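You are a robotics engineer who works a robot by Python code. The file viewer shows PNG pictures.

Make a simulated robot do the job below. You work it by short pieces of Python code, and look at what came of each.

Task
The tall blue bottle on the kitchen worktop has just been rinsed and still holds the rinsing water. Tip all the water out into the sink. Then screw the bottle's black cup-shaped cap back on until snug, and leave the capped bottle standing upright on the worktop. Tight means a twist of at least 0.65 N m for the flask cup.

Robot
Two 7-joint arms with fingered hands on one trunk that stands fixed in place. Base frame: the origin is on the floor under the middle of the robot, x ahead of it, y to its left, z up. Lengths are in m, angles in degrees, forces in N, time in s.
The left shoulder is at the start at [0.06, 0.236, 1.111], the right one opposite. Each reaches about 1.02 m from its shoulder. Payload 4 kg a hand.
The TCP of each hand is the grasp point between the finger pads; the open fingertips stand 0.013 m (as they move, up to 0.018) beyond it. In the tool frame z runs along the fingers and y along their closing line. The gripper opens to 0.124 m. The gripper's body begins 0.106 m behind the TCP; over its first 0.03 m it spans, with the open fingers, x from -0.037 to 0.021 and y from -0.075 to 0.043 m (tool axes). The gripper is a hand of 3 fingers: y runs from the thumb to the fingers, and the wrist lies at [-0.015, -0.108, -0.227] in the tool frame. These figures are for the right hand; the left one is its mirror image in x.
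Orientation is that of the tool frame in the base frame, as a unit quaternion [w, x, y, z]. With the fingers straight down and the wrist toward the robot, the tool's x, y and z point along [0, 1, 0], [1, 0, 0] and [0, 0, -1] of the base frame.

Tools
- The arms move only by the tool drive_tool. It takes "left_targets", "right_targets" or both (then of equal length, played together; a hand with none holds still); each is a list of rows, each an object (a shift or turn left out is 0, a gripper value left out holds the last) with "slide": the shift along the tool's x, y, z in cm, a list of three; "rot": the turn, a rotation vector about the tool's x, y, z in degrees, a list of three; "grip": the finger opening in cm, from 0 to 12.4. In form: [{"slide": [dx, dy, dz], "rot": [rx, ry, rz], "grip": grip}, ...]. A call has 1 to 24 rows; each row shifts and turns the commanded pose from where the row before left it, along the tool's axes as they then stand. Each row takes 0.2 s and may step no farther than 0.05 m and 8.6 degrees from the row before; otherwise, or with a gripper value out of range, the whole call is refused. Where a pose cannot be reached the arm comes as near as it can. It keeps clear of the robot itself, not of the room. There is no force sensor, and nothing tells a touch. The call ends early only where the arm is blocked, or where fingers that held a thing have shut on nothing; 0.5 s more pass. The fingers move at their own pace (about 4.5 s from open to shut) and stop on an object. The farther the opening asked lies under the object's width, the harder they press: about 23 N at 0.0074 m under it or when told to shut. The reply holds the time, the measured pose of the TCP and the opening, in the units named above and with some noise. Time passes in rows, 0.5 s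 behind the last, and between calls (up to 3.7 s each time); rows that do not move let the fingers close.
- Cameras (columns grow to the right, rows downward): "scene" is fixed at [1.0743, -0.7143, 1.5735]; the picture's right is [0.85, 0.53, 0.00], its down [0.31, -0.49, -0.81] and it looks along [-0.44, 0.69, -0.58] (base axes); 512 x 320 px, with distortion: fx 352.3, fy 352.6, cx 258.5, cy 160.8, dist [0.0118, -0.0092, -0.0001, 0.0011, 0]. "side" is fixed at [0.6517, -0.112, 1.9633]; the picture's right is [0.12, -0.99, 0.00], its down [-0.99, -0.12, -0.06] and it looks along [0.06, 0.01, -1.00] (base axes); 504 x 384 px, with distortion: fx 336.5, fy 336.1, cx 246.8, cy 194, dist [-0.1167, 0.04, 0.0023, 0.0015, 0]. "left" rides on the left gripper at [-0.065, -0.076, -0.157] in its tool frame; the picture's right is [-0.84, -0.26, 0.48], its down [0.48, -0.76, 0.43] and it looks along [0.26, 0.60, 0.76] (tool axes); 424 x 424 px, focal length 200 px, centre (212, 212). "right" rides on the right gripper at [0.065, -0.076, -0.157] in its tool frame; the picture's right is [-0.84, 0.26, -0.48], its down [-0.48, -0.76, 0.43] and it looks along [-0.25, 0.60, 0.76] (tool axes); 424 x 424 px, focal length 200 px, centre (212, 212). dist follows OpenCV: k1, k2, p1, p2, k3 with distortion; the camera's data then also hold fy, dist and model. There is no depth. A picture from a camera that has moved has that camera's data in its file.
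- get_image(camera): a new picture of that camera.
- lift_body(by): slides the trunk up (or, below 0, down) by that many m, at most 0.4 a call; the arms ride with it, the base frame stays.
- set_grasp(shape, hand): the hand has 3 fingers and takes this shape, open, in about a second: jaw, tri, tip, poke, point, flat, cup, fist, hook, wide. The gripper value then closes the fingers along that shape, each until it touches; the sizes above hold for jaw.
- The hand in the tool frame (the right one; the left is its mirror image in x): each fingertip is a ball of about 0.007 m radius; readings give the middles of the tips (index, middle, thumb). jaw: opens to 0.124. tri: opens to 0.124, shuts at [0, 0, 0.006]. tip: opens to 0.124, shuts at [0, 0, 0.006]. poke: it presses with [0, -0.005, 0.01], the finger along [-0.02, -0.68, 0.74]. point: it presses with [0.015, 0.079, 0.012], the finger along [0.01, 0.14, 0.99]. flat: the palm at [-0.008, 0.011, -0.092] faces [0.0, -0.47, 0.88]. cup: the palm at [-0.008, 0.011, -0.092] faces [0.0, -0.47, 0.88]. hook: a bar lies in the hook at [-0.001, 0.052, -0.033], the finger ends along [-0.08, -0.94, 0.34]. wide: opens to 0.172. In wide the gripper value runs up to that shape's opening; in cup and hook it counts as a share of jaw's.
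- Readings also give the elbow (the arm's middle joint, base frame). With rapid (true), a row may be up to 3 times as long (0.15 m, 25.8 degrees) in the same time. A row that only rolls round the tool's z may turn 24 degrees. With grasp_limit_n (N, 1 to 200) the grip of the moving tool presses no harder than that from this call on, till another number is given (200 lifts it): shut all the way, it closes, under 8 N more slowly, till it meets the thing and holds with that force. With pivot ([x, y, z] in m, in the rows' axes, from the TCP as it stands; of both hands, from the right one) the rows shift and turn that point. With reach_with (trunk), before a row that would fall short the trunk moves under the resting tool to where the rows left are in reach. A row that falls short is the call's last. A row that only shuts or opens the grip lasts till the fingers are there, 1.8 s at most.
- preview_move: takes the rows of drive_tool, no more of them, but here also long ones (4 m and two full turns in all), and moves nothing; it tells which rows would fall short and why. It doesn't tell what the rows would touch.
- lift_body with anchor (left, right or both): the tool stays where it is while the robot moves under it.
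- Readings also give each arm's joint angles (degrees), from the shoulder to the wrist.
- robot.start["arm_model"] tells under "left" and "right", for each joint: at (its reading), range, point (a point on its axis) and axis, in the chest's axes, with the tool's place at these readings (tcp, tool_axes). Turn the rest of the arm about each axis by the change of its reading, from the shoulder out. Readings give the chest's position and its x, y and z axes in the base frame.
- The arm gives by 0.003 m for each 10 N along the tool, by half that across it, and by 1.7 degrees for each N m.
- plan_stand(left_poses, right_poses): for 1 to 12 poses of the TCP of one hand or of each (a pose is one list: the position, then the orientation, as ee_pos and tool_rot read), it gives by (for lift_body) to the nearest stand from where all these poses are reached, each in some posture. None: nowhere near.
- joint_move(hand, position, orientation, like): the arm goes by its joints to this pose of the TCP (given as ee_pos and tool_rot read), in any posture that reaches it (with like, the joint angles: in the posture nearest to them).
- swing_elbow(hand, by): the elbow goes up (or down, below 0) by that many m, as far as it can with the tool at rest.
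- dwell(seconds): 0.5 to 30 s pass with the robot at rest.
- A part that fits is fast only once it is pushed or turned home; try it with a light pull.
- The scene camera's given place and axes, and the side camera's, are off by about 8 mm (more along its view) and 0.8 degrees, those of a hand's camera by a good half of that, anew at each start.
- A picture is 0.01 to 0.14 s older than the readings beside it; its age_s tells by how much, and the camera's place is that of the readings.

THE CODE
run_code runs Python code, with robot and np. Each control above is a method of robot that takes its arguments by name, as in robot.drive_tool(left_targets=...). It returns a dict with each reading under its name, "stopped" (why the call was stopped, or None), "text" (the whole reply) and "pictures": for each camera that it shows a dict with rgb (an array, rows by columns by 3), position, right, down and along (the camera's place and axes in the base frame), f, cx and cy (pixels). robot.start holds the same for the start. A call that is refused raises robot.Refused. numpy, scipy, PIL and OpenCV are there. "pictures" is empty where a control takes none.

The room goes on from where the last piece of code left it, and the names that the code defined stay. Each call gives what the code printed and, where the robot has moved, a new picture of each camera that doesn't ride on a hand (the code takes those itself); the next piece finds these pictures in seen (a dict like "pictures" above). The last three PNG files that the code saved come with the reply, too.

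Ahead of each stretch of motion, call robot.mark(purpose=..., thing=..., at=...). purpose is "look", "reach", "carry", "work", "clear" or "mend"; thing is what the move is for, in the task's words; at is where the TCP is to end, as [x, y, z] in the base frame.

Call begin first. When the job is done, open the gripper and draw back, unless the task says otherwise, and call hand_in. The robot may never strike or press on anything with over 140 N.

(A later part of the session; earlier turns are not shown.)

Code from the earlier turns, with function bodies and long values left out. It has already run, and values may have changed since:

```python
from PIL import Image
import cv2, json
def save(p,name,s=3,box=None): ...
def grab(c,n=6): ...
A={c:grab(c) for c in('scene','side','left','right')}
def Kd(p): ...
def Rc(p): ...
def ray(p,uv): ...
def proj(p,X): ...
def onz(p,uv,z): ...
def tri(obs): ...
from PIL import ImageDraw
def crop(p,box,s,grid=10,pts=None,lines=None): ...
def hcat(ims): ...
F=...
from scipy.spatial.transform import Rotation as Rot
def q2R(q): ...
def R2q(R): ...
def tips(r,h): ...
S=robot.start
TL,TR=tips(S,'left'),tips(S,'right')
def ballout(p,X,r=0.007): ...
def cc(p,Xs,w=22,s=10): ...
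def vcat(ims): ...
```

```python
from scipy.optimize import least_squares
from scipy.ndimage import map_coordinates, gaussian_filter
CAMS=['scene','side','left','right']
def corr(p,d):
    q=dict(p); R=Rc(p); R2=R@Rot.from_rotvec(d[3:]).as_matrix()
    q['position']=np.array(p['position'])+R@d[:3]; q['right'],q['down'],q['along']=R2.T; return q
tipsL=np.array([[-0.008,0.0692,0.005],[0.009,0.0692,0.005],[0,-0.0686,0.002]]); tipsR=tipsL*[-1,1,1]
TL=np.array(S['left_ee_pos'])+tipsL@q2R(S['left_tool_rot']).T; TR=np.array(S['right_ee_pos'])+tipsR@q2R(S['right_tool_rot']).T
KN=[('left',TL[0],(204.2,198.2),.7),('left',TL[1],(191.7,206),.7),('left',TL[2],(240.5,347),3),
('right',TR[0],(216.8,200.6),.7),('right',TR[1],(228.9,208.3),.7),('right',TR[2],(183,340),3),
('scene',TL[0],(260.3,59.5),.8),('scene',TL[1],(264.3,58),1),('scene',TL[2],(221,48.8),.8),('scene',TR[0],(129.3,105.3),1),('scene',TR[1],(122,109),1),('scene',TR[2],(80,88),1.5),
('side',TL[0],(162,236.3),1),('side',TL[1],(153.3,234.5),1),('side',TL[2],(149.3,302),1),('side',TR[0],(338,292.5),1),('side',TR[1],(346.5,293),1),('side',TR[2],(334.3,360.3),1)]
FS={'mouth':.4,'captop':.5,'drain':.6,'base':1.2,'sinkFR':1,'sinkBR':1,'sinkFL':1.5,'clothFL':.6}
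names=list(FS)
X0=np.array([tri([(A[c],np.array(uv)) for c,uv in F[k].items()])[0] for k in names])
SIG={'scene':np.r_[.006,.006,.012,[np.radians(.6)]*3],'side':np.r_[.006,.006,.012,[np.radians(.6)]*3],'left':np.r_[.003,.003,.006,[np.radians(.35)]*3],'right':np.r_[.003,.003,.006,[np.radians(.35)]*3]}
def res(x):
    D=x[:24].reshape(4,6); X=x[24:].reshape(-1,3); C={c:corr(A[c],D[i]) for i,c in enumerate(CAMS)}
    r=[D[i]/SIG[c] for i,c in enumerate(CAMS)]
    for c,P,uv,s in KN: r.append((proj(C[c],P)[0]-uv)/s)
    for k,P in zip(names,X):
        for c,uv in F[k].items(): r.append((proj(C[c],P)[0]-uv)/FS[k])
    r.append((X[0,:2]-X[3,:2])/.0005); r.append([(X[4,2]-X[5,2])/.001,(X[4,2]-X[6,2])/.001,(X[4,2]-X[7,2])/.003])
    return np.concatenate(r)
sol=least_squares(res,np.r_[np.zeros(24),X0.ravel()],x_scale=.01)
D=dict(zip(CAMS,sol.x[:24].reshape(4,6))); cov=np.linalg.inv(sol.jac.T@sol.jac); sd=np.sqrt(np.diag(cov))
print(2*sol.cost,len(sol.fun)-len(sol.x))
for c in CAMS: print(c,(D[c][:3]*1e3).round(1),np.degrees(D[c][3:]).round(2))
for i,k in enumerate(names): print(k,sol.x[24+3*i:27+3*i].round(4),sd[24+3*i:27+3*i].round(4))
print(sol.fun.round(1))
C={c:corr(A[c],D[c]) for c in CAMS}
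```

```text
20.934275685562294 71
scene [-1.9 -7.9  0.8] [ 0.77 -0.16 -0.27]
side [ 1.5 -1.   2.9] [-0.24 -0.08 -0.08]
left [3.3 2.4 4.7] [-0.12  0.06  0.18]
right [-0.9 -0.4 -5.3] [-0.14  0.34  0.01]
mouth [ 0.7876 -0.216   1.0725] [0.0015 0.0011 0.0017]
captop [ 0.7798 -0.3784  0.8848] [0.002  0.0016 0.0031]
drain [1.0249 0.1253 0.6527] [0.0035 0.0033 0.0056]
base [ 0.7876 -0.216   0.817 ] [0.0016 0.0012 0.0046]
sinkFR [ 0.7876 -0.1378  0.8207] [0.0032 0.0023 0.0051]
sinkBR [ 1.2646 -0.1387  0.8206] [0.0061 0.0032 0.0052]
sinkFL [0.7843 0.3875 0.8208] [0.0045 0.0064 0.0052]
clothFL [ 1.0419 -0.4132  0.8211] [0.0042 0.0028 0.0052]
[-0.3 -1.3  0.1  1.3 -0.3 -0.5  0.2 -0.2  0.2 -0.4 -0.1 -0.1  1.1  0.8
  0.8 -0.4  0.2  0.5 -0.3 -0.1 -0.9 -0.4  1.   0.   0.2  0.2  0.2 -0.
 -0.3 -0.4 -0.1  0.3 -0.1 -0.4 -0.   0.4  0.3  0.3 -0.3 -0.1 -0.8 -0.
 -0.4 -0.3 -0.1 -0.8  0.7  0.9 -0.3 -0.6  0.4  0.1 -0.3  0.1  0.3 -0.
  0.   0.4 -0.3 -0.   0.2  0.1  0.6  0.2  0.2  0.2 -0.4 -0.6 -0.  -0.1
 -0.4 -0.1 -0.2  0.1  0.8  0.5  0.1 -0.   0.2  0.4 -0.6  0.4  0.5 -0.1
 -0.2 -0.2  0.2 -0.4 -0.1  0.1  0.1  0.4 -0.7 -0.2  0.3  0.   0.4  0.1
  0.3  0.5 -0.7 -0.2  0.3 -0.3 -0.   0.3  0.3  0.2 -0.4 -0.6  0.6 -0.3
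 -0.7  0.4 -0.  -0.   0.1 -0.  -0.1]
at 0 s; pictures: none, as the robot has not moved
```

```python
from scipy.spatial import ConvexHull
TH=np.linspace(0,2*np.pi,72,endpoint=False)
def circ(c,ax,r):
    ax=np.array(ax,float)/np.linalg.norm(ax); a=np.cross(ax,[0.9,0.1,0.2]);a/=np.linalg.norm(a);b=np.cross(ax,a)
    return np.array(c)+r*(np.outer(np.cos(TH),a)+np.outer(np.sin(TH),b))
def hull(p,o,ax,prof):
    ax=np.array(ax,float)/np.linalg.norm(ax)
    U=proj(p,np.vstack([circ(np.array(o)+ax*h,ax,r) for h,r in prof])); H=ConvexHull(U); return U[H.vertices],H.equations
def sdist(eq,U): return (U@eq[:,:2].T+eq[:,2]).max(1)
def resample(V,step=1.5):
    V=np.vstack([V,V[:1]]); s=np.r_[0,np.cumsum(np.linalg.norm(np.diff(V,axis=0),axis=1))]
    t=np.arange(0,s[-1],step); U=np.c_[np.interp(t,s,V[:,0]),np.interp(t,s,V[:,1])]
    T=np.roll(U,-1,0)-np.roll(U,1,0); T/=np.linalg.norm(T,axis=1)[:,None]; return U,np.c_[T[:,1],-T[:,0]]
def edges(p,U,N,w=2.5,thr=12):
    im=p['rgb'].astype(float); s=np.arange(-w-.5,w+.51,.1); out=[]
    for u,n in zip(U,N):
        if not(w+1<u[0]<im.shape[1]-w-2 and w+1<u[1]<im.shape[0]-w-2): continue
        Q=u+np.outer(s,n); v=np.stack([map_coordinates(im[...,k],[Q[:,1],Q[:,0]],order=1) for k in range(3)],1)
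        g=np.linalg.norm(v[10:]-v[:-10],axis=1); i=g.argmax()
        if g[i]>thr and 2<i<len(g)-3:
            wt=np.clip(g-.6*g[i],0,None)*(abs(np.arange(len(g))-i)<13); out.append(u+n*(wt@s[5:-5])/wt.sum())
    return np.array(out).reshape(-1,2)
G=dict(bx=.7876,by=-.216,z0=.818,H=.2545,R=.036,rn=.026,hs=.195,ri=.0215,cx=.7798,cy=-.3784,ch=.066,r0=.036,r1=.033)
def bparts(G): return [[(0,G['R']-.003),(.003,G['R']-.0005),(.008,G['R']),(G['hs'],G['R']),(G['hs']+.004,G['R']-.002),(G['hs']+.008,G['rn'])],[(G['hs'],G['rn']),(G['H']-.001,G['rn']),(G['H'],G['rn']-.001)]]
def cprof(G): return [(0,G['r0']),(G['ch']-.003,G['r1']),(G['ch']-.001,G['r1']-.001),(G['ch'],G['r1']-.003)]
def shapes(p,G):
    o=[G['bx'],G['by'],G['z0']];z=[0,0,1]; b=bparts(G)
    return [hull(p,o,z,b[0]),hull(p,o,z,b[1]),hull(p,o,z,[(G['H']-.0005,G['ri'])]),hull(p,[G['cx'],G['cy'],G['z0']],z,cprof(G))]
gk=list(G); names2=[k for k in names if k not in('mouth','captop','base')]
x=np.r_[sol.x[:24],[G[k] for k in gk],np.concatenate([sol.x[24+3*names.index(k):27+3*names.index(k)] for k in names2])]
def unpack(x): return dict(zip(CAMS,x[:24].reshape(4,6))),dict(zip(gk,x[24:24+len(gk)])),x[24+len(gk):].reshape(-1,3)
def res2(x):
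    D,G,X=unpack(x); C={c:corr(A[c],D[c]) for c in CAMS}
    r=[D[c]/SIG[c] for c in CAMS]
    for c,P,uv,s in KN: r.append((proj(C[c],P)[0]-uv)/s)
    for k,P in zip(names2,X):
        for c,uv in F[k].items(): r.append((proj(C[c],P)[0]-uv)/FS[k])
        if k!='drain': r.append([(P[2]-G['z0']-.001)/.0015])
    for c in CAMS:
        for (V,eq),U in zip(shapes(C[c],G),E[c]):
            if len(U): e=sdist(eq,U); r.append(np.sign(e)*np.sqrt(np.log1p((e/.4)**2))*.6)
    return np.concatenate(r)
for it in range(3):
    D,G,X=unpack(x); C={c:corr(A[c],D[c]) for c in CAMS}; E={}
    for c in CAMS:
        sh=shapes(C[c],G); E[c]=[]
        for i,(V,eq) in enumerate(sh):
            U,N=resample(V); m=np.ones(len(U),bool)
            if i<2: m=(sdist(sh[1-i][1],U)>1)&(sdist(sh[2][1],U)>3.5)
            E[c].append(edges(A[c],U[m],N[m],w=1.5 if i==2 else 2.2))
    s2=least_squares(res2,x,x_scale=.01,diff_step=None,max_nfev=15); x=s2.x
D,G,X=unpack(x); C={c:corr(A[c],D[c]) for c in CAMS}
sd=np.sqrt(np.diag(np.linalg.inv(s2.jac.T@s2.jac)))
print({k:(round(G[k],4),round(s,4)) for k,s in zip(gk,sd[24:])}); print(dict(zip(names2,X.round(3))))
for c in CAMS: print(c,(D[c][:3]*1e3).round(1),np.degrees(D[c][3:]).round(2))
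def ov(c,box,s): return crop(A[c],box,s,grid=0,pts=np.vstack(E[c]),lines=[np.vstack([V,V[:1]]) for V,_ in shapes(C[c],G)])
vcat([hcat([ov('scene',(200,190,320,320),6),ov('side',(260,140,360,210),9)]),hcat([ov('left',(305,95,424,200),7),ov('right',(120,125,220,230),7)])]).save('a.png')
```

```text
{'bx': (np.float64(0.788), np.float64(0.0012)), 'by': (np.float64(-0.2155), np.float64(0.0009)), 'z0': (np.float64(0.8185), np.float64(0.0024)), 'H': (np.float64(0.2546), np.float64(0.0013)), 'R': (np.float64(0.0372), np.float64(0.0002)), 'rn': (np.float64(0.0266), np.float64(0.0003)), 'hs': (np.float64(0.1924), np.float64(0.0015)), 'ri': (np.float64(0.0215), np.float64(0.0002)), 'cx': (np.float64(0.7813), np.float64(0.0014)), 'cy': (np.float64(-0.3795), np.float64(0.0012)), 'ch': (np.float64(0.063), np.float64(0.0009)), 'r0': (np.float64(0.0362), np.float64(0.0004)), 'r1': (np.float64(0.0337), np.float64(0.0003))}
{'drain': array([1.025, 0.127, 0.652]), 'sinkFR': array([ 0.788, -0.137,  0.82 ]), 'sinkBR': array([ 1.267, -0.138,  0.819]), 'sinkFL': array([0.785, 0.389, 0.82 ]), 'clothFL': array([ 1.044, -0.414,  0.82 ])}
scene [-2.3 -7.5  0.7] [ 0.81 -0.11 -0.36]
side [1.  0.2 2.8] [-0.1  -0.06 -0.13]
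left [3.6 2.2 4. ] [-0.15 -0.01  0.15]
right [-1.6 -0.4 -9.8] [-0.17  0.43 -0.15]
at 0 s; pictures: a.png
```

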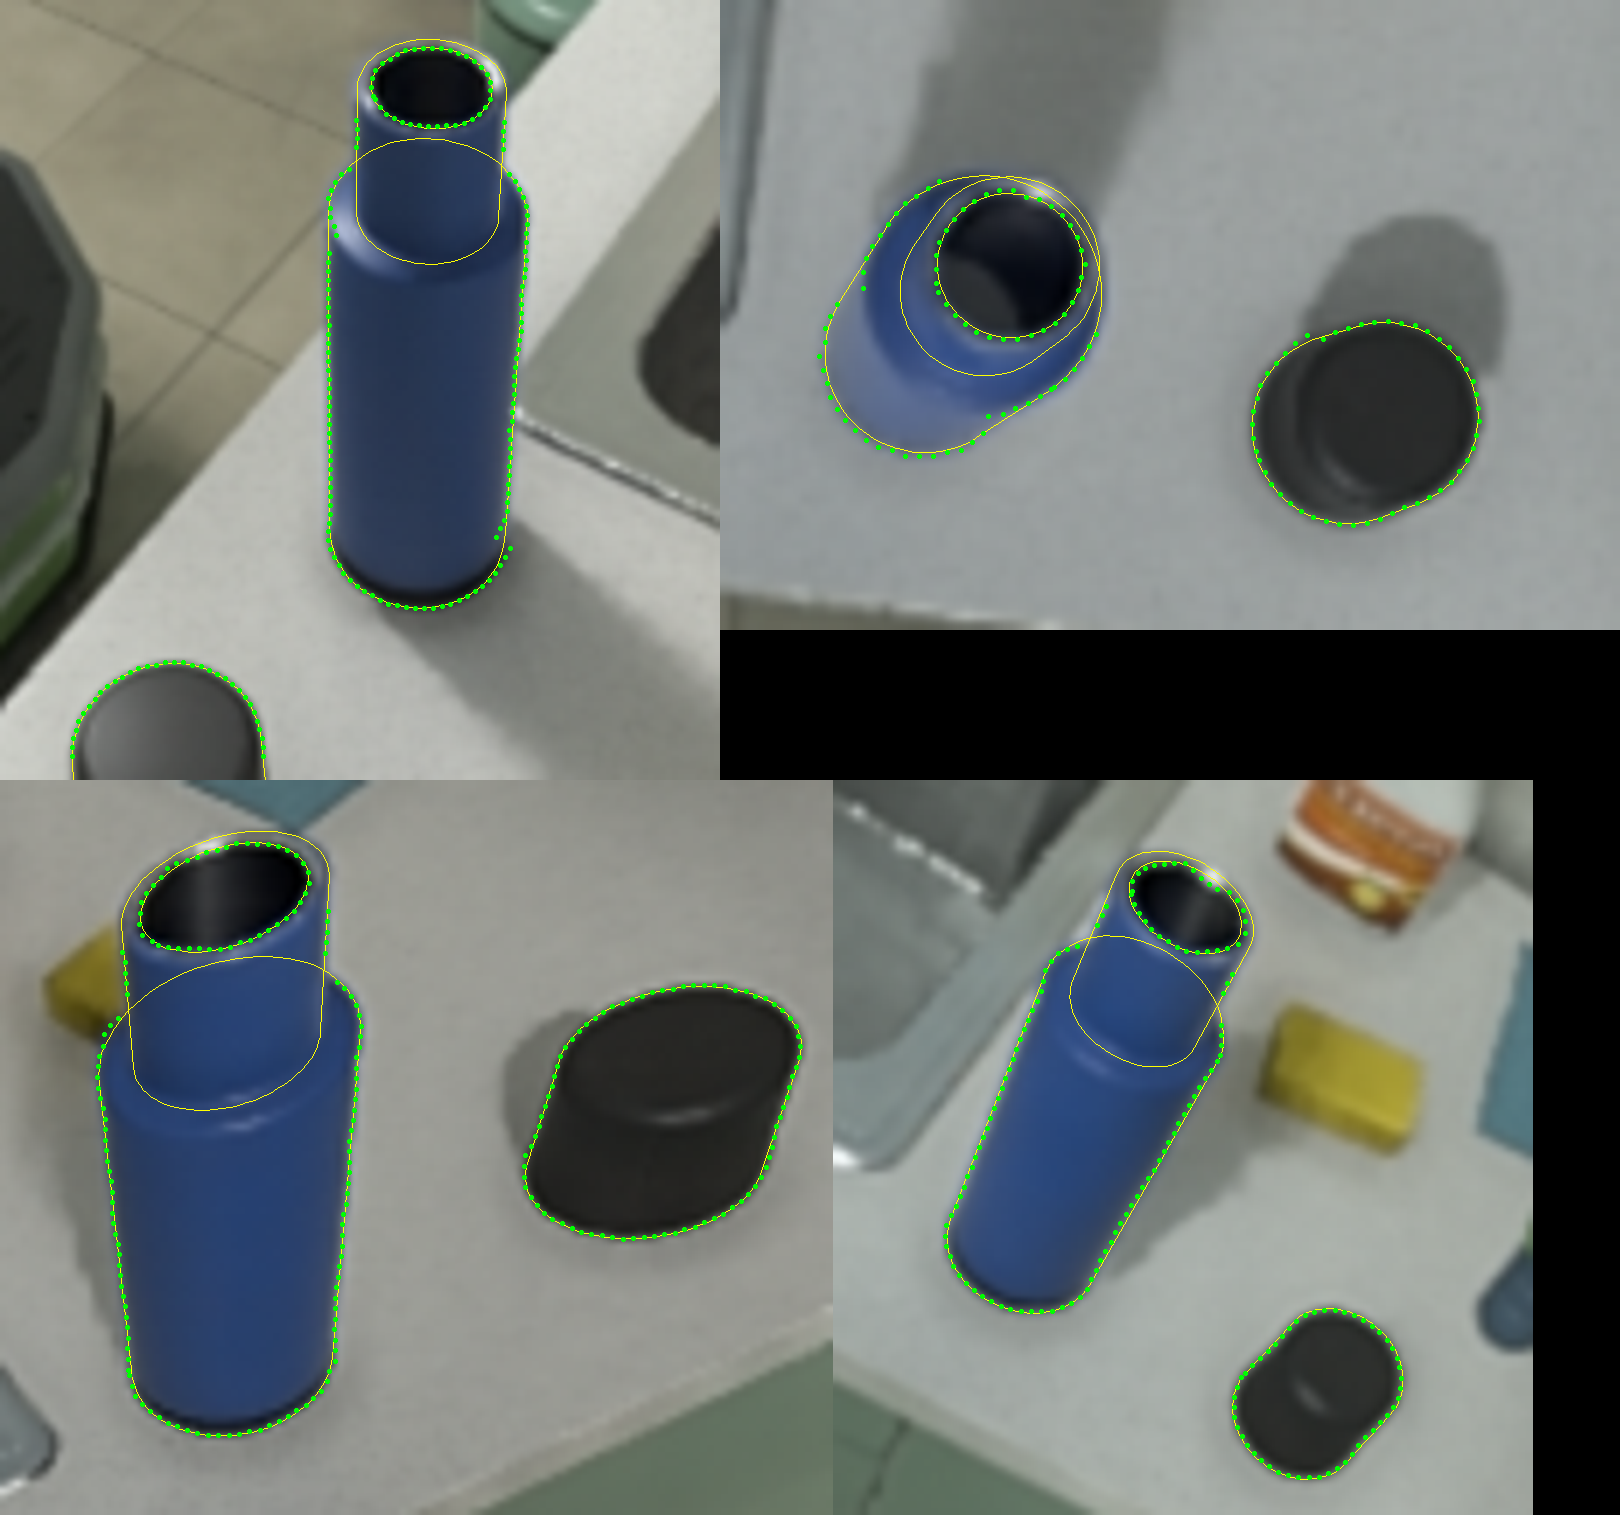

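```python
AM=S['arm_model']
def fk(h,q,chest=None):
    m=AM[h]; R=np.eye(3); t=np.array(S['chest position'] if chest is None else chest,float); pts=[];axs=[]
    R=np.array(S['chest axes']).T
    for i in range(7):
        a=np.array(m['axis'][i]);a=a/np.linalg.norm(a);p=np.array(m['point'][i])
        pts.append(R@p+t);axs.append(R@a)
        Ri=cv2.Rodrigues(a*np.radians(q[i]-m['at'][i]))[0]; t=t+R@(p-Ri@p); R=R@Ri
    return R@np.array(m['tcp'])+t,R@np.array(m['tool_axes']).T,np.array(pts),np.array(axs)
def ik(h,p,R,q0,chest=None,n=60):
    q=np.array(q0,float); rg=np.array(AM[h]['range'])
    for i in range(n):
        pp,RR,pts,axs=fk(h,q,chest); e=np.r_[p-pp,.3*Rot.from_matrix(R@RR.T).as_rotvec()]
        if np.linalg.norm(e)<1e-4:break
        J=np.vstack([np.cross(axs,pp-pts).T,.3*axs.T])
        u=(q-rg.mean(1))/(np.diff(rg)[:,0]/2); W=np.diag(np.clip(1-u**4,.02,1))
        dq=np.degrees(W@J.T@np.linalg.solve(J@W@J.T+1e-4*np.eye(6),e)); dq*=min(1,10/abs(dq).max())
        q=np.clip(q+dq,rg[:,0],rg[:,1])
    return q,np.linalg.norm(e)
for h in('left','right'):
    p,R,pts,_=fk(h,S[h+'_joint angles']); print(p.round(4),pts.round(3),np.linalg.norm(pts[3]-pts[1]),np.linalg.norm(pts[5]-pts[3]))
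for nm,uv in dict(basinFL=(372,450),basinFR=(755,492),basinBR=(788,210),basinBL=(415,172),edge1=(500,585),edge2=(1000,643),tap=(603,148),sponge=(962,366),steelcup=(1165,590),glass=(1200,452),mug=(235,470)).items():
    print(nm,onz(C['side'],np.array(uv)/3-.5,.82).round(3))
print('spout',tri([(C['scene'],np.array([1260,533])/3-.5),(C['right'],np.array([293,140])/3-.5),(C['side'],np.array([533,208])/3-.5)]))
print('arch',tri([(C['scene'],np.array([1440,415])/3-.5),(C['left'],np.array([490,310])/3-.5),(C['side'],np.array([533,40])/3-.5)]))
```

```text
[0.5159 0.0644 1.2791] [[0.06  0.177 0.95 ]
 [0.06  0.236 1.111]
 [0.07  0.269 1.226]
 [0.124 0.321 1.496]
 [0.221 0.248 1.525]
 [0.408 0.079 1.506]
 [0.45  0.08  1.45 ]] 0.3995290838654862 0.37350556218447584
[ 0.4478 -0.3247  1.2828] [[ 0.06  -0.177  0.95 ]
 [ 0.06  -0.236  1.111]
 [ 0.022 -0.274  1.218]
 [-0.031 -0.366  1.478]
 [ 0.089 -0.366  1.513]
 [ 0.34  -0.34   1.51 ]
 [ 0.382 -0.34   1.454]] 0.39956179385963403 0.37347440735434234
basinFL [0.823 0.344 0.82 ]
basinFR [ 0.828 -0.105  0.82 ]
basinBR [ 1.168 -0.101  0.82 ]
basinBL [1.166 0.35  0.82 ]
edge1 [0.686 0.171 0.82 ]
edge2 [ 0.692 -0.402  0.82 ]
tap [1.22  0.128 0.82 ]
sponge [ 1.006 -0.324  0.82 ]
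steelcup [ 0.777 -0.587  0.82 ]
glass [ 0.943 -0.615  0.82 ]
mug [0.781 0.507 0.82 ]
spout (array([1.03883282, 0.13410713, 1.02338168]), [array([3.9, 0.6]), array([-2.5, -3.1]), array([2.8, 3.6])])
arch (array([1.12545153, 0.12507703, 1.1749186 ]), [array([2.5, 0.6]), array([-1. , -1.1]), array([0.1, 3.2])])
at 0 s; pictures: none, as the robot has not moved
```

```python
def Rside(psi,tilt=0):
    a=np.radians(psi); R=np.array([[0,0,-1],[-np.sin(a),np.cos(a),0],[np.cos(a),np.sin(a),0]]).T
    return R@Rot.from_euler('z',-tilt,degrees=True).as_matrix()
def Rdown(yaw): return Rot.from_euler('z',yaw,degrees=True).as_matrix()@np.array([[0,1,0],[1,0,0],[0,0,-1.]]).T
CMD={h:(np.array(S[h+'_ee_pos']),q2R(S[h+'_tool_rot'])) for h in('left','right')}
def torows(start,poses,grips=None):
    p,R=start; rows=[]
    for i,(p2,R2) in enumerate(poses):
        row={'slide':(R.T@(np.array(p2)-p)*100).tolist(),'rot':Rot.from_matrix(R.T@R2).as_rotvec(degrees=True).tolist()}
        if grips is not None and grips[i] is not None: row['grip']=float(grips[i])
        rows.append(row); p,R=np.array(p2),R2
    return rows
B=np.array([G['bx'],G['by'],.93])
for psi in(-30,-45,-60):
    R=Rside(psi); z=R[:,2]; y=R[:,1]
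    M=np.array([.935,.03,0])
    def pp(a,mz): return (M+[0,0,mz]-.144*(np.sin(np.radians(a))*y+np.cos(np.radians(a))*np.array([0,0,1])),Rside(psi,a))
    poses=[(B-.11*z,R),(B,R),(B+[0,0,.04],R),(np.array([.85,-.07,.98]),Rside(psi,25)),pp(60,1.04),pp(90,.965),pp(115,.92),pp(140,.9),pp(160,.9)]
    r=robot.preview_move(left_targets=torows(CMD['left'],poses)); print(psi,r['text'])
    q=S['left_joint angles']; p0,R0=CMD['left']
    for p,R in poses:
        for t in np.linspace(0,1,8)[1:]:
            q,e=ik('left',p0+(p-p0)*t,R0@Rot.from_rotvec(t*Rot.from_matrix(R0.T@R).as_rotvec()).as_matrix(),q)
        p0,R0=p,R; pts=fk('left',q)[2]; print('  ',p.round(3),q.round(0),round(e,4),pts[3].round(2),pts[5].round(2))
```

```text
-30 every row is in reach
left fingertips at the last pose, as now bent (base frame): [[0.882, -0.067, 1.006], [0.879, -0.073, 1.022], [0.943, 0.044, 1.061]]
   [ 0.693 -0.16   0.93 ] [   9.   96.   53.  105. -164.  103.  172.] 0.2322 [0.45 0.24 1.04] [ 0.42 -0.11  0.94]
   [ 0.788 -0.215  0.93 ] [  -0.   99.   55.   79. -164.   87.  172.] 0.1981 [0.45 0.17 1.04] [ 0.52 -0.18  0.93]
   [ 0.788 -0.215  0.97 ] [  -1.   97.   57.   80. -164.   88.  172.] 0.179 [0.45 0.17 1.06] [ 0.52 -0.18  0.97]
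   [ 0.85 -0.07  0.98] [  22.  105.   81.   89. -164.   75.  172.] 0.1393 [0.43 0.3  0.97] [ 0.59 -0.04  1.03]
   [ 0.873 -0.078  0.968] [  17.  118.  110.   80. -164.   70.  172.] 0.0565 [0.41 0.24 0.92] [ 0.65 -0.01  1.08]
   [ 0.863 -0.095  0.965] [   8.  118.  134.   83. -164.   77.  172.] 0.2044 [0.42 0.2  0.95] [0.65 0.05 1.2 ]
   [ 0.87  -0.083  0.981] [   3.  118.  147.   81. -154.   80.  172.] 0.2422 [0.43 0.18 0.96] [0.66 0.08 1.24]
   [ 0.889 -0.05   1.01 ] [   7.  118.  147.   69. -130.   74.  172.] 0.187 [0.43 0.2  0.96] [0.73 0.12 1.16]
   [ 0.91  -0.013  1.035] [  11.  118.  147.   57. -108.   69.  172.] 0.1515 [0.42 0.23 0.95] [0.77 0.17 1.08]
-45 every row is in reach
left fingertips at the last pose, as now bent (base frame): [[0.858, -0.051, 1.006], [0.854, -0.055, 1.022], [0.946, 0.041, 1.061]]
   [ 0.71  -0.138  0.93 ] [  24.   96.   57.  112. -164.   81.  172.] 0.2352 [0.43 0.34 1.01] [ 0.44 -0.03  0.95]
   [ 0.788 -0.215  0.93 ] [  10.   99.   59.   87. -164.   70.  172.] 0.2018 [0.45 0.24 1.02] [ 0.53 -0.12  0.94]
   [ 0.788 -0.215  0.97 ] [   9.   96.   61.   88. -164.   72.  172.] 0.1808 [0.45 0.24 1.04] [ 0.53 -0.12  0.98]
   [ 0.85 -0.07  0.98] [  27.  105.   83.   89. -164.   58.  172.] 0.0765 [0.42 0.33 0.96] [0.62 0.02 1.02]
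   [ 0.847 -0.058  0.968] [  27.  116.  102.   88. -155.   63.  171.] 0.0 [0.4  0.3  0.91] [0.64 0.05 1.05]
   [ 0.833 -0.072  0.965] [  23.  118.  116.   84. -137.   70.  172.] 0.044 [0.4  0.28 0.91] [0.67 0.09 1.1 ]
   [ 0.843 -0.062  0.981] [  17.  118.  134.   76. -125.   78.  172.] 0.0835 [0.42 0.25 0.93] [0.71 0.14 1.14]
   [ 0.87  -0.035  1.01 ] [  11.  118.  147.   59. -113.   82.  172.] 0.0586 [0.42 0.23 0.95] [0.76 0.17 1.09]
   [ 0.9   -0.005  1.035] [  9. 107. 147.  35. -93.  81. 172.] 0.0552 [0.45 0.25 1.02] [0.82 0.22 1.08]
-60 left hand would fall short: row 9 (row 9: the arm is stretched; short by 0.025 m and 10.0 degrees; no clear posture reaches the last pose from here; it does with the tool turned by [-9.0, -5.0, 28.0] degrees about the base axes; with reach_with the robot looks for a place from which the rows are in reach)
left fingertips at the last pose, as now bent (base frame): [[0.84, -0.029, 1.006], [0.835, -0.031, 1.022], [0.948, 0.037, 1.061]]
   [ 0.733 -0.12   0.93 ] [  42.  118.   89.  104. -164.   41.  136.] 0.1105 [0.35 0.36 0.86] [0.56 0.08 0.98]
   [ 0.788 -0.215  0.93 ] [  22.  118.   85.   85. -164.   43.  159.] 0.2021 [0.4  0.26 0.9 ] [ 0.58 -0.06  0.95]
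   [ 0.788 -0.215  0.97 ] [  18.  103.   71.   88. -164.   51.  172.] 0.1744 [0.44 0.28 0.99] [ 0.57 -0.07  0.98]
   [ 0.85 -0.07  0.98] [  31.  118.  101.   86. -164.   43.  140.] 0.0 [0.39 0.31 0.89] [0.65 0.07 1.01]
   [ 0.827 -0.032  0.968] [  32.  118.  109.   88. -137.   61.  145.] 0.0 [0.38 0.33 0.89] [0.66 0.13 1.05]
   [ 0.81  -0.042  0.965] [  28.  118.  117.   82. -119.   73.  156.] 0.0 [0.39 0.31 0.9 ] [0.68 0.15 1.07]
   [ 0.822 -0.035  0.981] [  21.  117.  130.   69. -108.   84.  163.] 0.0 [0.41 0.28 0.93] [0.74 0.18 1.08]
   [ 0.855 -0.016  1.01 ] [ 12. 108. 140.  43. -96.  90. 167.] 0.0 [0.44 0.26 1.  ] [0.8  0.22 1.09]
   [0.892 0.005 1.035] [  6.  97. 145.  15. -87.  93. 169.] 0.024 [0.46 0.25 1.09] [0.83 0.25 1.09]
at 0 s; pictures: scene, side
```

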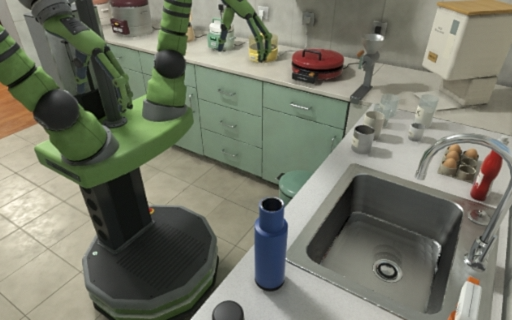

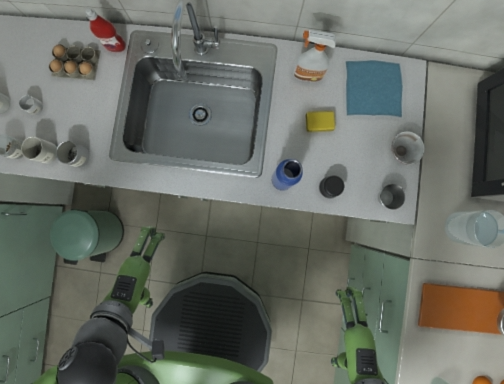

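```python
rng=np.random.default_rng(0)
def sols(h,p,R,n=80,chest=None):
    rg=np.array(AM[h]['range']); out=[]
    for i in range(n):
        q,e=ik(h,p,R,rng.uniform(rg[:,0],rg[:,1])*.8,chest,n=80)
        if e<1e-3 and all(abs(q-o).max()>15 for o in out): out.append(q)
    return sorted(out,key=lambda q:np.linalg.norm(q-S[h+'_joint angles']))
def follow(h,q,start,poses,chest=None,n=8,show=True):
    p0,R0=start; Q=[]
    for p,R in poses:
        for t in np.linspace(0,1,n+1)[1:]:
            q,e=ik(h,p0+(p-p0)*t,R0@Rot.from_rotvec(t*Rot.from_matrix(R0.T@R).as_rotvec()).as_matrix(),q,chest)
        p0,R0=p,R; pts=fk(h,q,chest)[2]; Q.append(q)
        if show: print('  ',p.round(3),q.round(0),round(e,4),pts[3].round(2),pts[5].round(2))
    return Q
psi=-40; R=Rside(psi); z=R[:,2]; y=R[:,1]
SS=sols('left',B-.11*z,R)
for q in SS[:16]: print(q.round(0),fk('left',q)[2][3].round(2))
poses=[(B,R),(B+[0,0,.04],R),(np.array([.85,-.07,.98]),Rside(psi,25)),pp(60,1.04),pp(90,.965),pp(115,.92),pp(140,.9),pp(160,.9)]
for q in SS[:3]:
    print(q.round(0)); follow('left',q,(B-.11*z,R),poses)
```

```text
[-36.  74.  -7. 102.  31. -82.  74.] [0.38 0.04 1.26]
[-19.  75.  12. 102.  19. -89.  57.] [0.43 0.13 1.22]
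[-58.  82. -33. 102.  45. -66.  94.] [ 0.29 -0.07  1.24]
[ -4.  80.  29. 102.   7. -93.  42.] [0.45 0.2  1.16]
[ -58.   82.  -31.  102. -136.   67.  -87.] [ 0.29 -0.06  1.25]
[ 10.  92.  46. 102.  -9. -92.  22.] [0.46 0.26 1.06]
[ 22. 108.  63. 102. -26. -86.   1.] [0.42 0.29 0.94]
[-87. 118. -70. 102.  52. -28. 137.] [ 0.12 -0.15  1.04]
[ -15.   76.   17.  102. -164.   90. -126.] [0.44 0.15 1.21]
[ 27. 118.  70. 102. 147.  80. 172.] [0.38 0.28 0.88]
[119. -84. 144. 102.  46. -64.  96.] [ 0.27 -0.08  1.24]
[ 121.  -82.  147.  102. -135.   66.  -86.] [ 0.28 -0.07  1.24]
[  16.   98.   53.  102.  164.   90. -167.] [0.44 0.28 1.01]
[-36.  74.  -7. 102.  31. -82.  74.]
   [ 0.788 -0.215  0.93 ] [-35.  82.  -6.  77.  34. -68.  63.] 0.0 [0.39 0.03 1.2 ] [ 0.55 -0.15  0.91]
   [ 0.788 -0.215  0.97 ] [-36.  78.  -5.  80.  35. -67.  62.] 0.0 [0.38 0.03 1.23] [ 0.55 -0.15  0.95]
   [ 0.85 -0.07  0.98] [-20.  65.  -1.  88.  25. -48.  79.] 0.0 [0.41 0.16 1.28] [ 0.61 -0.    1.01]
   [ 0.855 -0.066  0.968] [-10.  61.  10.  86.  30. -24.  91.] 0.0 [0.42 0.22 1.29] [0.64 0.03 1.05]
   [ 0.842 -0.08   0.965] [-4. 60. 17. 83. 40. -5. 98.] 0.0 [0.42 0.26 1.28] [0.66 0.05 1.07]
   [ 0.851 -0.07   0.981] [ -2.  60.  15.  77.  49.  17. 109.] 0.0 [0.42 0.27 1.27] [0.7  0.1  1.08]
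   [ 0.876 -0.041  1.01 ] [  1.  63.  12.  64.  53.  41. 126.] 0.0 [0.43 0.28 1.25] [0.75 0.16 1.09]
   [ 0.903 -0.008  1.035] [  3.  69.  11.  49.  57.  58. 143.] 0.0 [0.45 0.29 1.21] [0.79 0.21 1.09]
[-19.  75.  12. 102.  19. -89.  57.]
   [ 0.788 -0.215  0.93 ] [-22.  83.  14.  77.  21. -75.  50.] 0.0 [0.43 0.09 1.17] [ 0.55 -0.15  0.91]
   [ 0.788 -0.215  0.97 ] [-22.  79.  15.  80.  23. -75.  48.] 0.0 [0.42 0.1  1.2 ] [ 0.55 -0.15  0.95]
   [ 0.85 -0.07  0.98] [ -5.  67.  21.  88.  21. -54.  61.] 0.0 [0.44 0.24 1.24] [ 0.61 -0.    1.01]
   [ 0.855 -0.066  0.968] [  3.  65.  30.  86.  38. -32.  67.] 0.0 [0.44 0.28 1.24] [0.64 0.03 1.05]
   [ 0.842 -0.08   0.965] [  3.  63.  28.  83.  65. -11.  66.] 0.0001 [0.43 0.29 1.25] [0.66 0.05 1.07]
   [ 0.851 -0.07   0.981] [-13.  60.  -4.  77.  74.  27.  96.] 0.0 [0.41 0.22 1.3 ] [0.7  0.1  1.08]
   [ 0.876 -0.041  1.01 ] [ -8.  63.  -6.  64.  71.  48. 120.] 0.0 [0.43 0.24 1.27] [0.75 0.16 1.09]
   [ 0.903 -0.008  1.035] [ -3.  69.  -5.  49.  72.  64. 140.] 0.0 [0.44 0.26 1.22] [0.79 0.21 1.09]
[-58.  82. -33. 102.  45. -66.  94.]
   [ 0.788 -0.215  0.93 ] [-53.  88. -32.  77.  50. -55.  80.] 0.0 [ 0.32 -0.06  1.2 ] [ 0.55 -0.15  0.91]
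   [ 0.788 -0.215  0.97 ] [-55.  84. -33.  80.  50. -53.  79.] 0.0 [ 0.31 -0.06  1.23] [ 0.55 -0.15  0.95]
   [ 0.85 -0.07  0.98] [-39.  69. -28.  88.  26. -40. 104.] 0.0 [0.37 0.06 1.29] [ 0.61 -0.    1.01]
   [ 0.855 -0.066  0.968] [-23.  61.  -9.  86.  16. -20. 119.] 0.0 [0.4  0.16 1.31] [0.64 0.03 1.05]
   [ 0.842 -0.08   0.965] [ -6.  60.  13.  83.  14.  -4. 127.] 0.0 [0.42 0.25 1.28] [0.66 0.05 1.07]
   [ 0.851 -0.07   0.981] [  5.  63.  26.  77.  20.  14. 130.] 0.0 [0.43 0.3  1.25] [0.7  0.1  1.08]
   [ 0.876 -0.041  1.01 ] [ 10.  66.  30.  64.  30.  34. 138.] 0.0 [0.44 0.32 1.22] [0.75 0.16 1.09]
   [ 0.903 -0.008  1.035] [ 11.  72.  30.  49.  37.  52. 150.] 0.0 [0.45 0.32 1.18] [0.79 0.21 1.09]
at 0 s; pictures: none, as the robot has not moved
```

```python
q0=np.array(S['left_joint angles']); q1=SS[0]
for t in np.linspace(0,1,11):
    p,R,pts,_=fk('left',q0+(q1-q0)*t); T=p+np.array([[0,.09,.012],[0,-.077,.012]])@R.T
    print(round(t,1),p.round(3),np.linalg.norm(T[:,:2]-B[:2],axis=1).round(3),pts[5].round(2))
r=robot.preview_move(left_targets=[{'slide':[0,0,1]}]); print({k:v for k,v in r.items() if k!='pictures'})
q=np.array(S['right_joint angles']); Cp=np.array([G['cx'],G['cy'],.86]); b=np.array([.778,-.2155,0])
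follow('right',q,CMD['right'],[(Cp+[0,0,.1],Rdown(20)),(Cp,Rdown(20)),(Cp+[0,0,.25],Rdown(50)),(b+[0,0,1.135],Rdown(65)),(b+[0,0,1.06],Rdown(65))]+[(b+[0,0,1.06],Rdown(a)) for a in(30,0,-30,-60,-90,-100,0,70,80)]);
```

```text
0.0 [0.516 0.064 1.279] [0.334 0.447] [0.41 0.08 1.51]
0.1 [ 0.539 -0.022  1.238] [0.244 0.381] [0.44 0.05 1.46]
0.2 [ 0.557 -0.1    1.203] [0.175 0.33 ] [0.47 0.02 1.41]
0.3 [ 0.576 -0.165  1.173] [0.129 0.294] [ 0.49 -0.01  1.35]
0.4 [ 0.599 -0.214  1.145] [0.1   0.267] [ 0.5  -0.04  1.29]
0.5 [ 0.626 -0.246  1.116] [0.079 0.243] [ 0.51 -0.05  1.23]
0.6 [ 0.655 -0.259  1.084] [0.056 0.218] [ 0.51 -0.07  1.17]
0.7 [ 0.682 -0.252  1.047] [0.024 0.189] [ 0.51 -0.08  1.1 ]
0.8 [ 0.702 -0.228  1.007] [0.022 0.159] [ 0.5  -0.09  1.04]
0.9 [ 0.711 -0.191  0.967] [0.073 0.133] [ 0.48 -0.09  0.98]
1.0 [ 0.704 -0.145  0.93 ] [0.133 0.125] [ 0.46 -0.08  0.91]
{'stopped': None, 'text': 'every row is in reach\nleft fingertips at the last pose, as now bent (base frame): [[0.585, 0.057, 1.264], [0.585, 0.074, 1.264], [0.447, 0.065, 1.267]]', 'every row is in reach': '', 'left fingertips at the last pose, as now bent (base frame)': [[0.585, 0.057, 1.264], [0.585, 0.074, 1.264], [0.447, 0.065, 1.267]]}
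   [ 0.781 -0.38   0.96 ] [ 17.  42.   4.  75.   2.  29. -42.] 0.0001 [ 0.34 -0.4   1.34] [ 0.69 -0.43  1.19]
   [ 0.781 -0.38   0.86 ] [ 21.  50.   7.  76.   2.  20. -46.] 0.0 [ 0.37 -0.42  1.29] [ 0.69 -0.43  1.09]
   [ 0.781 -0.38   1.11 ] [ 20.  46.  18.  46.  -0.  69. -63.] 0.0001 [ 0.36 -0.41  1.32] [ 0.72 -0.47  1.34]
   [ 0.778 -0.216  1.135] [  8.  47.  21.  48.  -2.  71. -63.] 0.0 [ 0.38 -0.35  1.33] [ 0.75 -0.32  1.36]
   [ 0.778 -0.216  1.06 ] [ 11.  48.  21.  57.  -2.  61. -66.] 0.0001 [ 0.38 -0.36  1.32] [ 0.75 -0.32  1.29]
   [ 0.778 -0.216  1.06 ] [  1.  38.   5.  75.  -5.  36. -31.] 0.0 [ 0.34 -0.34  1.38] [ 0.69 -0.28  1.29]
   [ 0.778 -0.216  1.06 ] [-21.  38. -23.  81. -14.  27.  10.] 0.0 [ 0.32 -0.26  1.41] [ 0.67 -0.23  1.29]
   [ 0.778 -0.216  1.06 ] [-38.  47. -46.  79. -15.  35.  45.] 0.0 [ 0.32 -0.16  1.4 ] [ 0.68 -0.17  1.29]
   [ 0.778 -0.216  1.06 ] [-41.  59. -57.  68. -10.  55.  70.] 0.0 [ 0.35 -0.11  1.36] [ 0.71 -0.13  1.29]
   [ 0.778 -0.216  1.06 ] [-35.  68. -61.  47.  -3.  83.  91.] 0.0 [ 0.39 -0.11  1.3 ] [ 0.76 -0.11  1.29]
   [ 0.778 -0.216  1.06 ] [-30.  72. -61.  37.  -0.  94.  98.] 0.0 [ 0.41 -0.12  1.27] [ 0.78 -0.11  1.29]
   [ 0.778 -0.216  1.06 ] [-21.  38. -24.  81. -13.  27.  10.] 0.0 [ 0.32 -0.26  1.41] [ 0.67 -0.23  1.29]
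   [ 0.778 -0.216  1.06 ] [ 12.  50.  22.  53.  -3.  66. -70.] 0.0 [ 0.38 -0.36  1.31] [ 0.76 -0.32  1.29]
   [ 0.778 -0.216  1.06 ] [ 11.  55.  24.  45.  -4.  76. -78.] 0.0001 [ 0.4  -0.35  1.28] [ 0.77 -0.32  1.29]
at 0 s; pictures: scene, side
```

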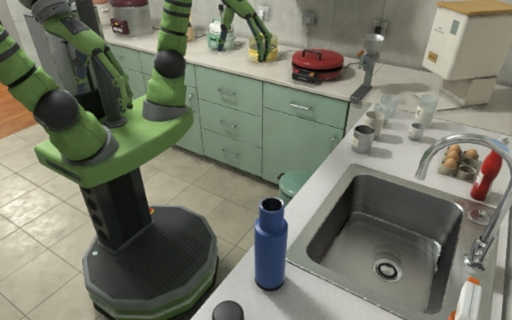

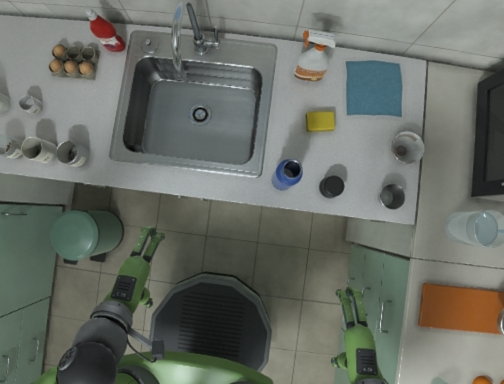

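```python
psi=-42; RG=Rside(psi); zg=RG[:,2]; yg=RG[:,1]
PRE=B-.115*zg
q1,_=ik('left',PRE,RG,SS[0])
def dense_way(n=60):
    out=[]; p0=CMD['left'][0]; off=p0-fk('left',q0)[0]
    for t in np.linspace(0,1,n+1)[1:]:
        q=q0+(q1-q0)*t; pt=p0+(PRE-p0)*t-zg*.05*np.sin(np.pi*t**2)
        for i in range(30):
            p,R,pts,axs=fk('left',q); J=np.cross(axs,p-pts).T[:,:4]; q[:4]+=np.degrees(np.linalg.pinv(J)@(pt-p-off*(1-t)))*.7
        out.append((pt,R))
    out[-1]=(PRE,RG); return out
def lerp(a,b,t): return (a[0]+(b[0]-a[0])*t, a[1]@Rot.from_rotvec(t*Rot.from_matrix(a[1].T@b[1]).as_rotvec()).as_matrix())
def ang(Ra,Rb): return np.degrees(Rot.from_matrix(Ra.T@Rb).magnitude())
def retime(start,way,dp=.04,da=8,ease=True,n=None):
    W=[start]+[(np.array(p,float),Rot.from_matrix(R).as_matrix()) for p,R in way]
    s=np.r_[0,np.cumsum([max(np.linalg.norm(b[0]-a[0])/dp,ang(a[1],b[1])/da,1e-9) for a,b in zip(W,W[1:])])]
    if n is None: n=int(np.ceil(s[-1]+(1 if ease else 0)))
    w=np.ones(n)
    if ease and n>2: w[0]=w[-1]=.5
    out=[]
    for u in np.cumsum(w)/w.sum()*s[-1]:
        i=min(max(np.searchsorted(s,u)-1,0),len(W)-2); out.append(lerp(W[i],W[i+1],(u-s[i])/(s[i+1]-s[i])))
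    return out
way=retime(CMD['left'],dense_way()); print(len(way))
for p,R in way:
    T=p+np.array([[0,.09,.012],[0,-.077,.012]])@R.T; print(p.round(3),np.linalg.norm(T[:,:2]-B[:2],axis=1).round(3),R[:,2].round(2))
Q=follow('left',q0,CMD['left'],way,n=2)
a7=RG@np.array([0,.6026,.798]); w=PRE+RG@np.array([.015,-.108,-.227])
for sg in(1,-1):
    ex=[]
    for k in range(1,25-len(way)):
        Rr=Rot.from_rotvec(a7*np.radians(sg*35*k)).as_matrix(); ex.append((w+Rr@(PRE-w),Rr@RG))
    print(sg,robot.preview_move(left_targets=torows(CMD['left'],way+ex))['text'])
```

```text
16
[0.523 0.057 1.267] [0.324 0.437] [-0.   -0.07 -1.  ]
[0.534 0.046 1.246] [0.309 0.42 ] [-0.01 -0.2  -0.98]
[0.543 0.036 1.225] [0.296 0.404] [-0.01 -0.32 -0.95]
[0.551 0.026 1.204] [0.284 0.388] [-0.   -0.44 -0.9 ]
[0.559 0.016 1.183] [0.275 0.373] [ 0.01 -0.55 -0.84]
[0.567 0.008 1.162] [0.267 0.358] [ 0.04 -0.64 -0.77]
[ 5.730e-01 -1.000e-03  1.139e+00] [0.26  0.344] [ 0.08 -0.72 -0.69]
[ 0.58  -0.01   1.116] [0.254 0.328] [ 0.14 -0.78 -0.61]
[ 0.588 -0.019  1.089] [0.248 0.311] [ 0.21 -0.82 -0.54]
[ 0.598 -0.031  1.06 ] [0.239 0.29 ] [ 0.3  -0.83 -0.46]
[ 0.613 -0.047  1.029] [0.226 0.263] [ 0.41 -0.82 -0.39]
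[ 0.631 -0.066  1.001] [0.207 0.233] [ 0.51 -0.8  -0.33]
[ 0.651 -0.087  0.977] [0.186 0.201] [ 0.59 -0.77 -0.26]
[ 0.673 -0.109  0.955] [0.164 0.169] [ 0.66 -0.73 -0.16]
[ 0.693 -0.129  0.938] [0.145 0.141] [ 0.72 -0.69 -0.06]
[ 0.703 -0.139  0.93 ] [0.137 0.129] [ 0.74 -0.67 -0.  ]
   [0.523 0.057 1.267] [-38.   6.  -0. 103. -41.  55.  52.] 0.0 [0.13 0.32 1.5 ] [0.42 0.09 1.49]
   [0.534 0.046 1.246] [-35.   6.  -2. 106. -37.  47.  53.] 0.0 [0.13 0.33 1.49] [0.43 0.1  1.47]
   [0.543 0.036 1.225] [-33.   7.  -3. 109. -33.  38.  55.] 0.0 [0.13 0.33 1.49] [0.44 0.12 1.44]
   [0.551 0.026 1.204] [-31.   7.  -4. 112. -29.  30.  57.] 0.0 [0.14 0.33 1.49] [0.44 0.13 1.41]
   [0.559 0.016 1.183] [-29.   9.  -4. 115. -26.  21.  59.] 0.0 [0.15 0.33 1.49] [0.45 0.14 1.37]
   [0.567 0.008 1.162] [-27.  10.  -5. 119. -23.  13.  62.] 0.0 [0.16 0.32 1.49] [0.45 0.14 1.34]
   [ 5.730e-01 -1.000e-03  1.139e+00] [-28.  13.  -8. 122. -22.   4.  67.] 0.0 [0.17 0.32 1.49] [0.45 0.15 1.3 ]
   [ 0.58  -0.01   1.116] [-33.  16. -15. 126. -19.  -6.  72.] 0.0 [0.19 0.3  1.49] [0.44 0.14 1.26]
   [ 0.588 -0.019  1.089] [-37.  21. -20. 129. -12. -17.  73.] 0.0 [0.21 0.27 1.48] [0.44 0.13 1.22]
   [ 0.598 -0.031  1.06 ] [-39.  27. -21. 131.  -5. -29.  75.] 0.0 [0.24 0.24 1.47] [0.43 0.12 1.17]
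   [ 0.613 -0.047  1.029] [-41.  35. -21. 131.   4. -41.  77.] 0.0 [0.27 0.19 1.45] [0.42 0.09 1.13]
   [ 0.631 -0.066  1.001] [-42.  44. -21. 128.  11. -51.  78.] 0.0 [0.3  0.14 1.42] [0.43 0.05 1.08]
   [ 0.651 -0.087  0.977] [-43.  54. -19. 123.  18. -60.  80.] 0.0 [0.32 0.1  1.38] [0.43 0.02 1.03]
   [ 0.673 -0.109  0.955] [-43.  63. -18. 116.  25. -68.  81.] 0.0 [0.34 0.06 1.34] [ 0.44 -0.02  0.98]
   [ 0.693 -0.129  0.938] [-43.  71. -17. 108.  30. -75.  82.] 0.0 [0.35 0.03 1.29] [ 0.45 -0.05  0.94]
   [ 0.703 -0.139  0.93 ] [-43.  75. -16. 103.  33. -77.  82.] 0.0 [0.36 0.01 1.26] [ 0.46 -0.07  0.91]
1 every row is in reach
left fingertips at the last pose, as now bent (base frame): [[0.753, -0.068, 0.919], [0.751, -0.085, 0.916], [0.665, -0.087, 1.024]]
-1 left hand would fall short: row 22, 23, 24 (row 22: joint 2, 7 at its end (1 is at the shoulder); short by 0.026 m and 27.0 degrees; another posture of the arm reaches the last pose; with reach_with the robot looks for a place from which the rows are in reach)
left fingertips at the last pose, as now bent (base frame): [[0.749, -0.113, 0.922], [0.751, -0.097, 0.919], [0.663, -0.117, 0.814]]
at 0 s; pictures: scene, side
```

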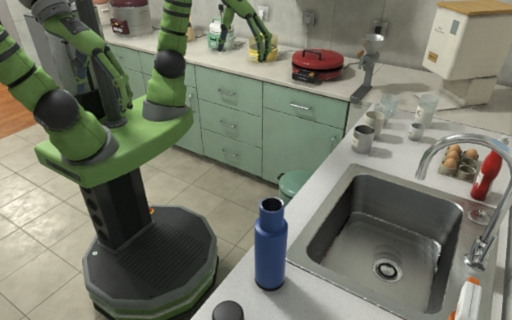

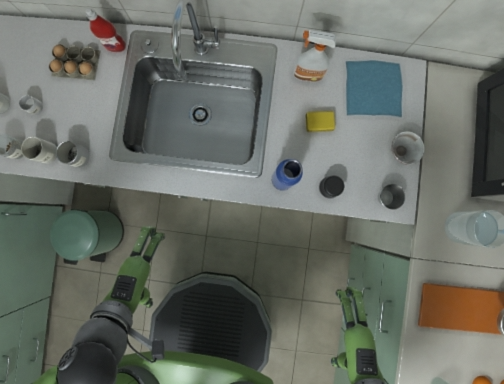

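```python
LAST=S; LOG=[]
def status(r,hands=('left','right')):
    print('t',r['time'],'stopped',r['stopped'],'chest',r['chest position'])
    for h in hands:
        p=np.array(r[h+'_ee_pos']);R=q2R(r[h+'_tool_rot'])
        print(h,p,'dp mm',((p-CMD[h][0])*1e3).round(1),'drot',Rot.from_matrix(R@CMD[h][1].T).as_rotvec(degrees=True).round(2),'open',r[h+'_opening'],r[h+'_fingertips'],r[h+'_joint angles'],r[h+'_elbow'])
def go(h,poses,grips=None,quiet=False,**kw):
    global LAST
    r=robot.drive_tool(**{h+'_targets':torows(CMD[h],poses,grips)},**kw)
    CMD[h]=(np.array(poses[-1][0]),poses[-1][1]); LAST=r; LOG.append({k:v for k,v in r.items() if k!='pictures'})
    if r['stopped']: print(r['text'])
    if not quiet: status(r)
    return r
robot.mark(purpose='reach',thing='tall blue bottle',at=B.round(3).tolist())
r=go('left',way); print(r['pictures'].keys())
A1={c:grab(c,3) for c in CAMS}; S1=r
C1={c:corr(A1[c],D[c]) for c in CAMS}
def ovl(p,G,r,box=None,s=3):
    box=box or (0,0,p['rgb'].shape[1],p['rgb'].shape[0])
    L=[np.vstack([V,V[:1]]) for V,_ in shapes(p,G)]+[ballout(p,X) for h in('left','right') for X in tips(r,h) if (X-p['position'])@p['along']>.05]
    return crop(p,box,s,grid=0,lines=L)
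ovl(C1['left'],G,r).save('a.png')
hcat([ovl(C1['scene'],G,r,(130,140,310,320),4),ovl(C1['side'],G,r,(190,150,330,290),5),ovl(C1['right'],G,r,(30,120,190,280),4)]).save('b.png')
```

```text
t 4.5 stopped None chest [0.0023, -0.001, 1.1118]
left [ 0.7    -0.1363  0.9302] dp mm [-2.5  2.2  0.2] drot [-0.   0.  -0.1] open 0.1236 [[-0.0084, 0.0693, 0.0046], [0.0095, 0.07, 0.0048], [0.0007, -0.0682, 0.0028]] [-42.8, 74.4, -16.0, 104.1, 32.5, -78.1, 82.0] [0.3559, 0.0159, 1.2668]
right [ 0.4494 -0.3256  1.2815] dp mm [ 0.8 -0.6  0.7] drot [ 0.08  0.08 -0.  ] open 0.1235 [[0.0075, 0.0692, 0.0047], [-0.009, 0.069, 0.0057], [0.0005, -0.0688, 0.0017]] [-0.2, -18.8, 5.5, 111.6, -22.7, 52.4, 7.5] [-0.0306, -0.3634, 1.4795]
dict_keys([])
at 4 s; pictures: scene, side, a.png
```

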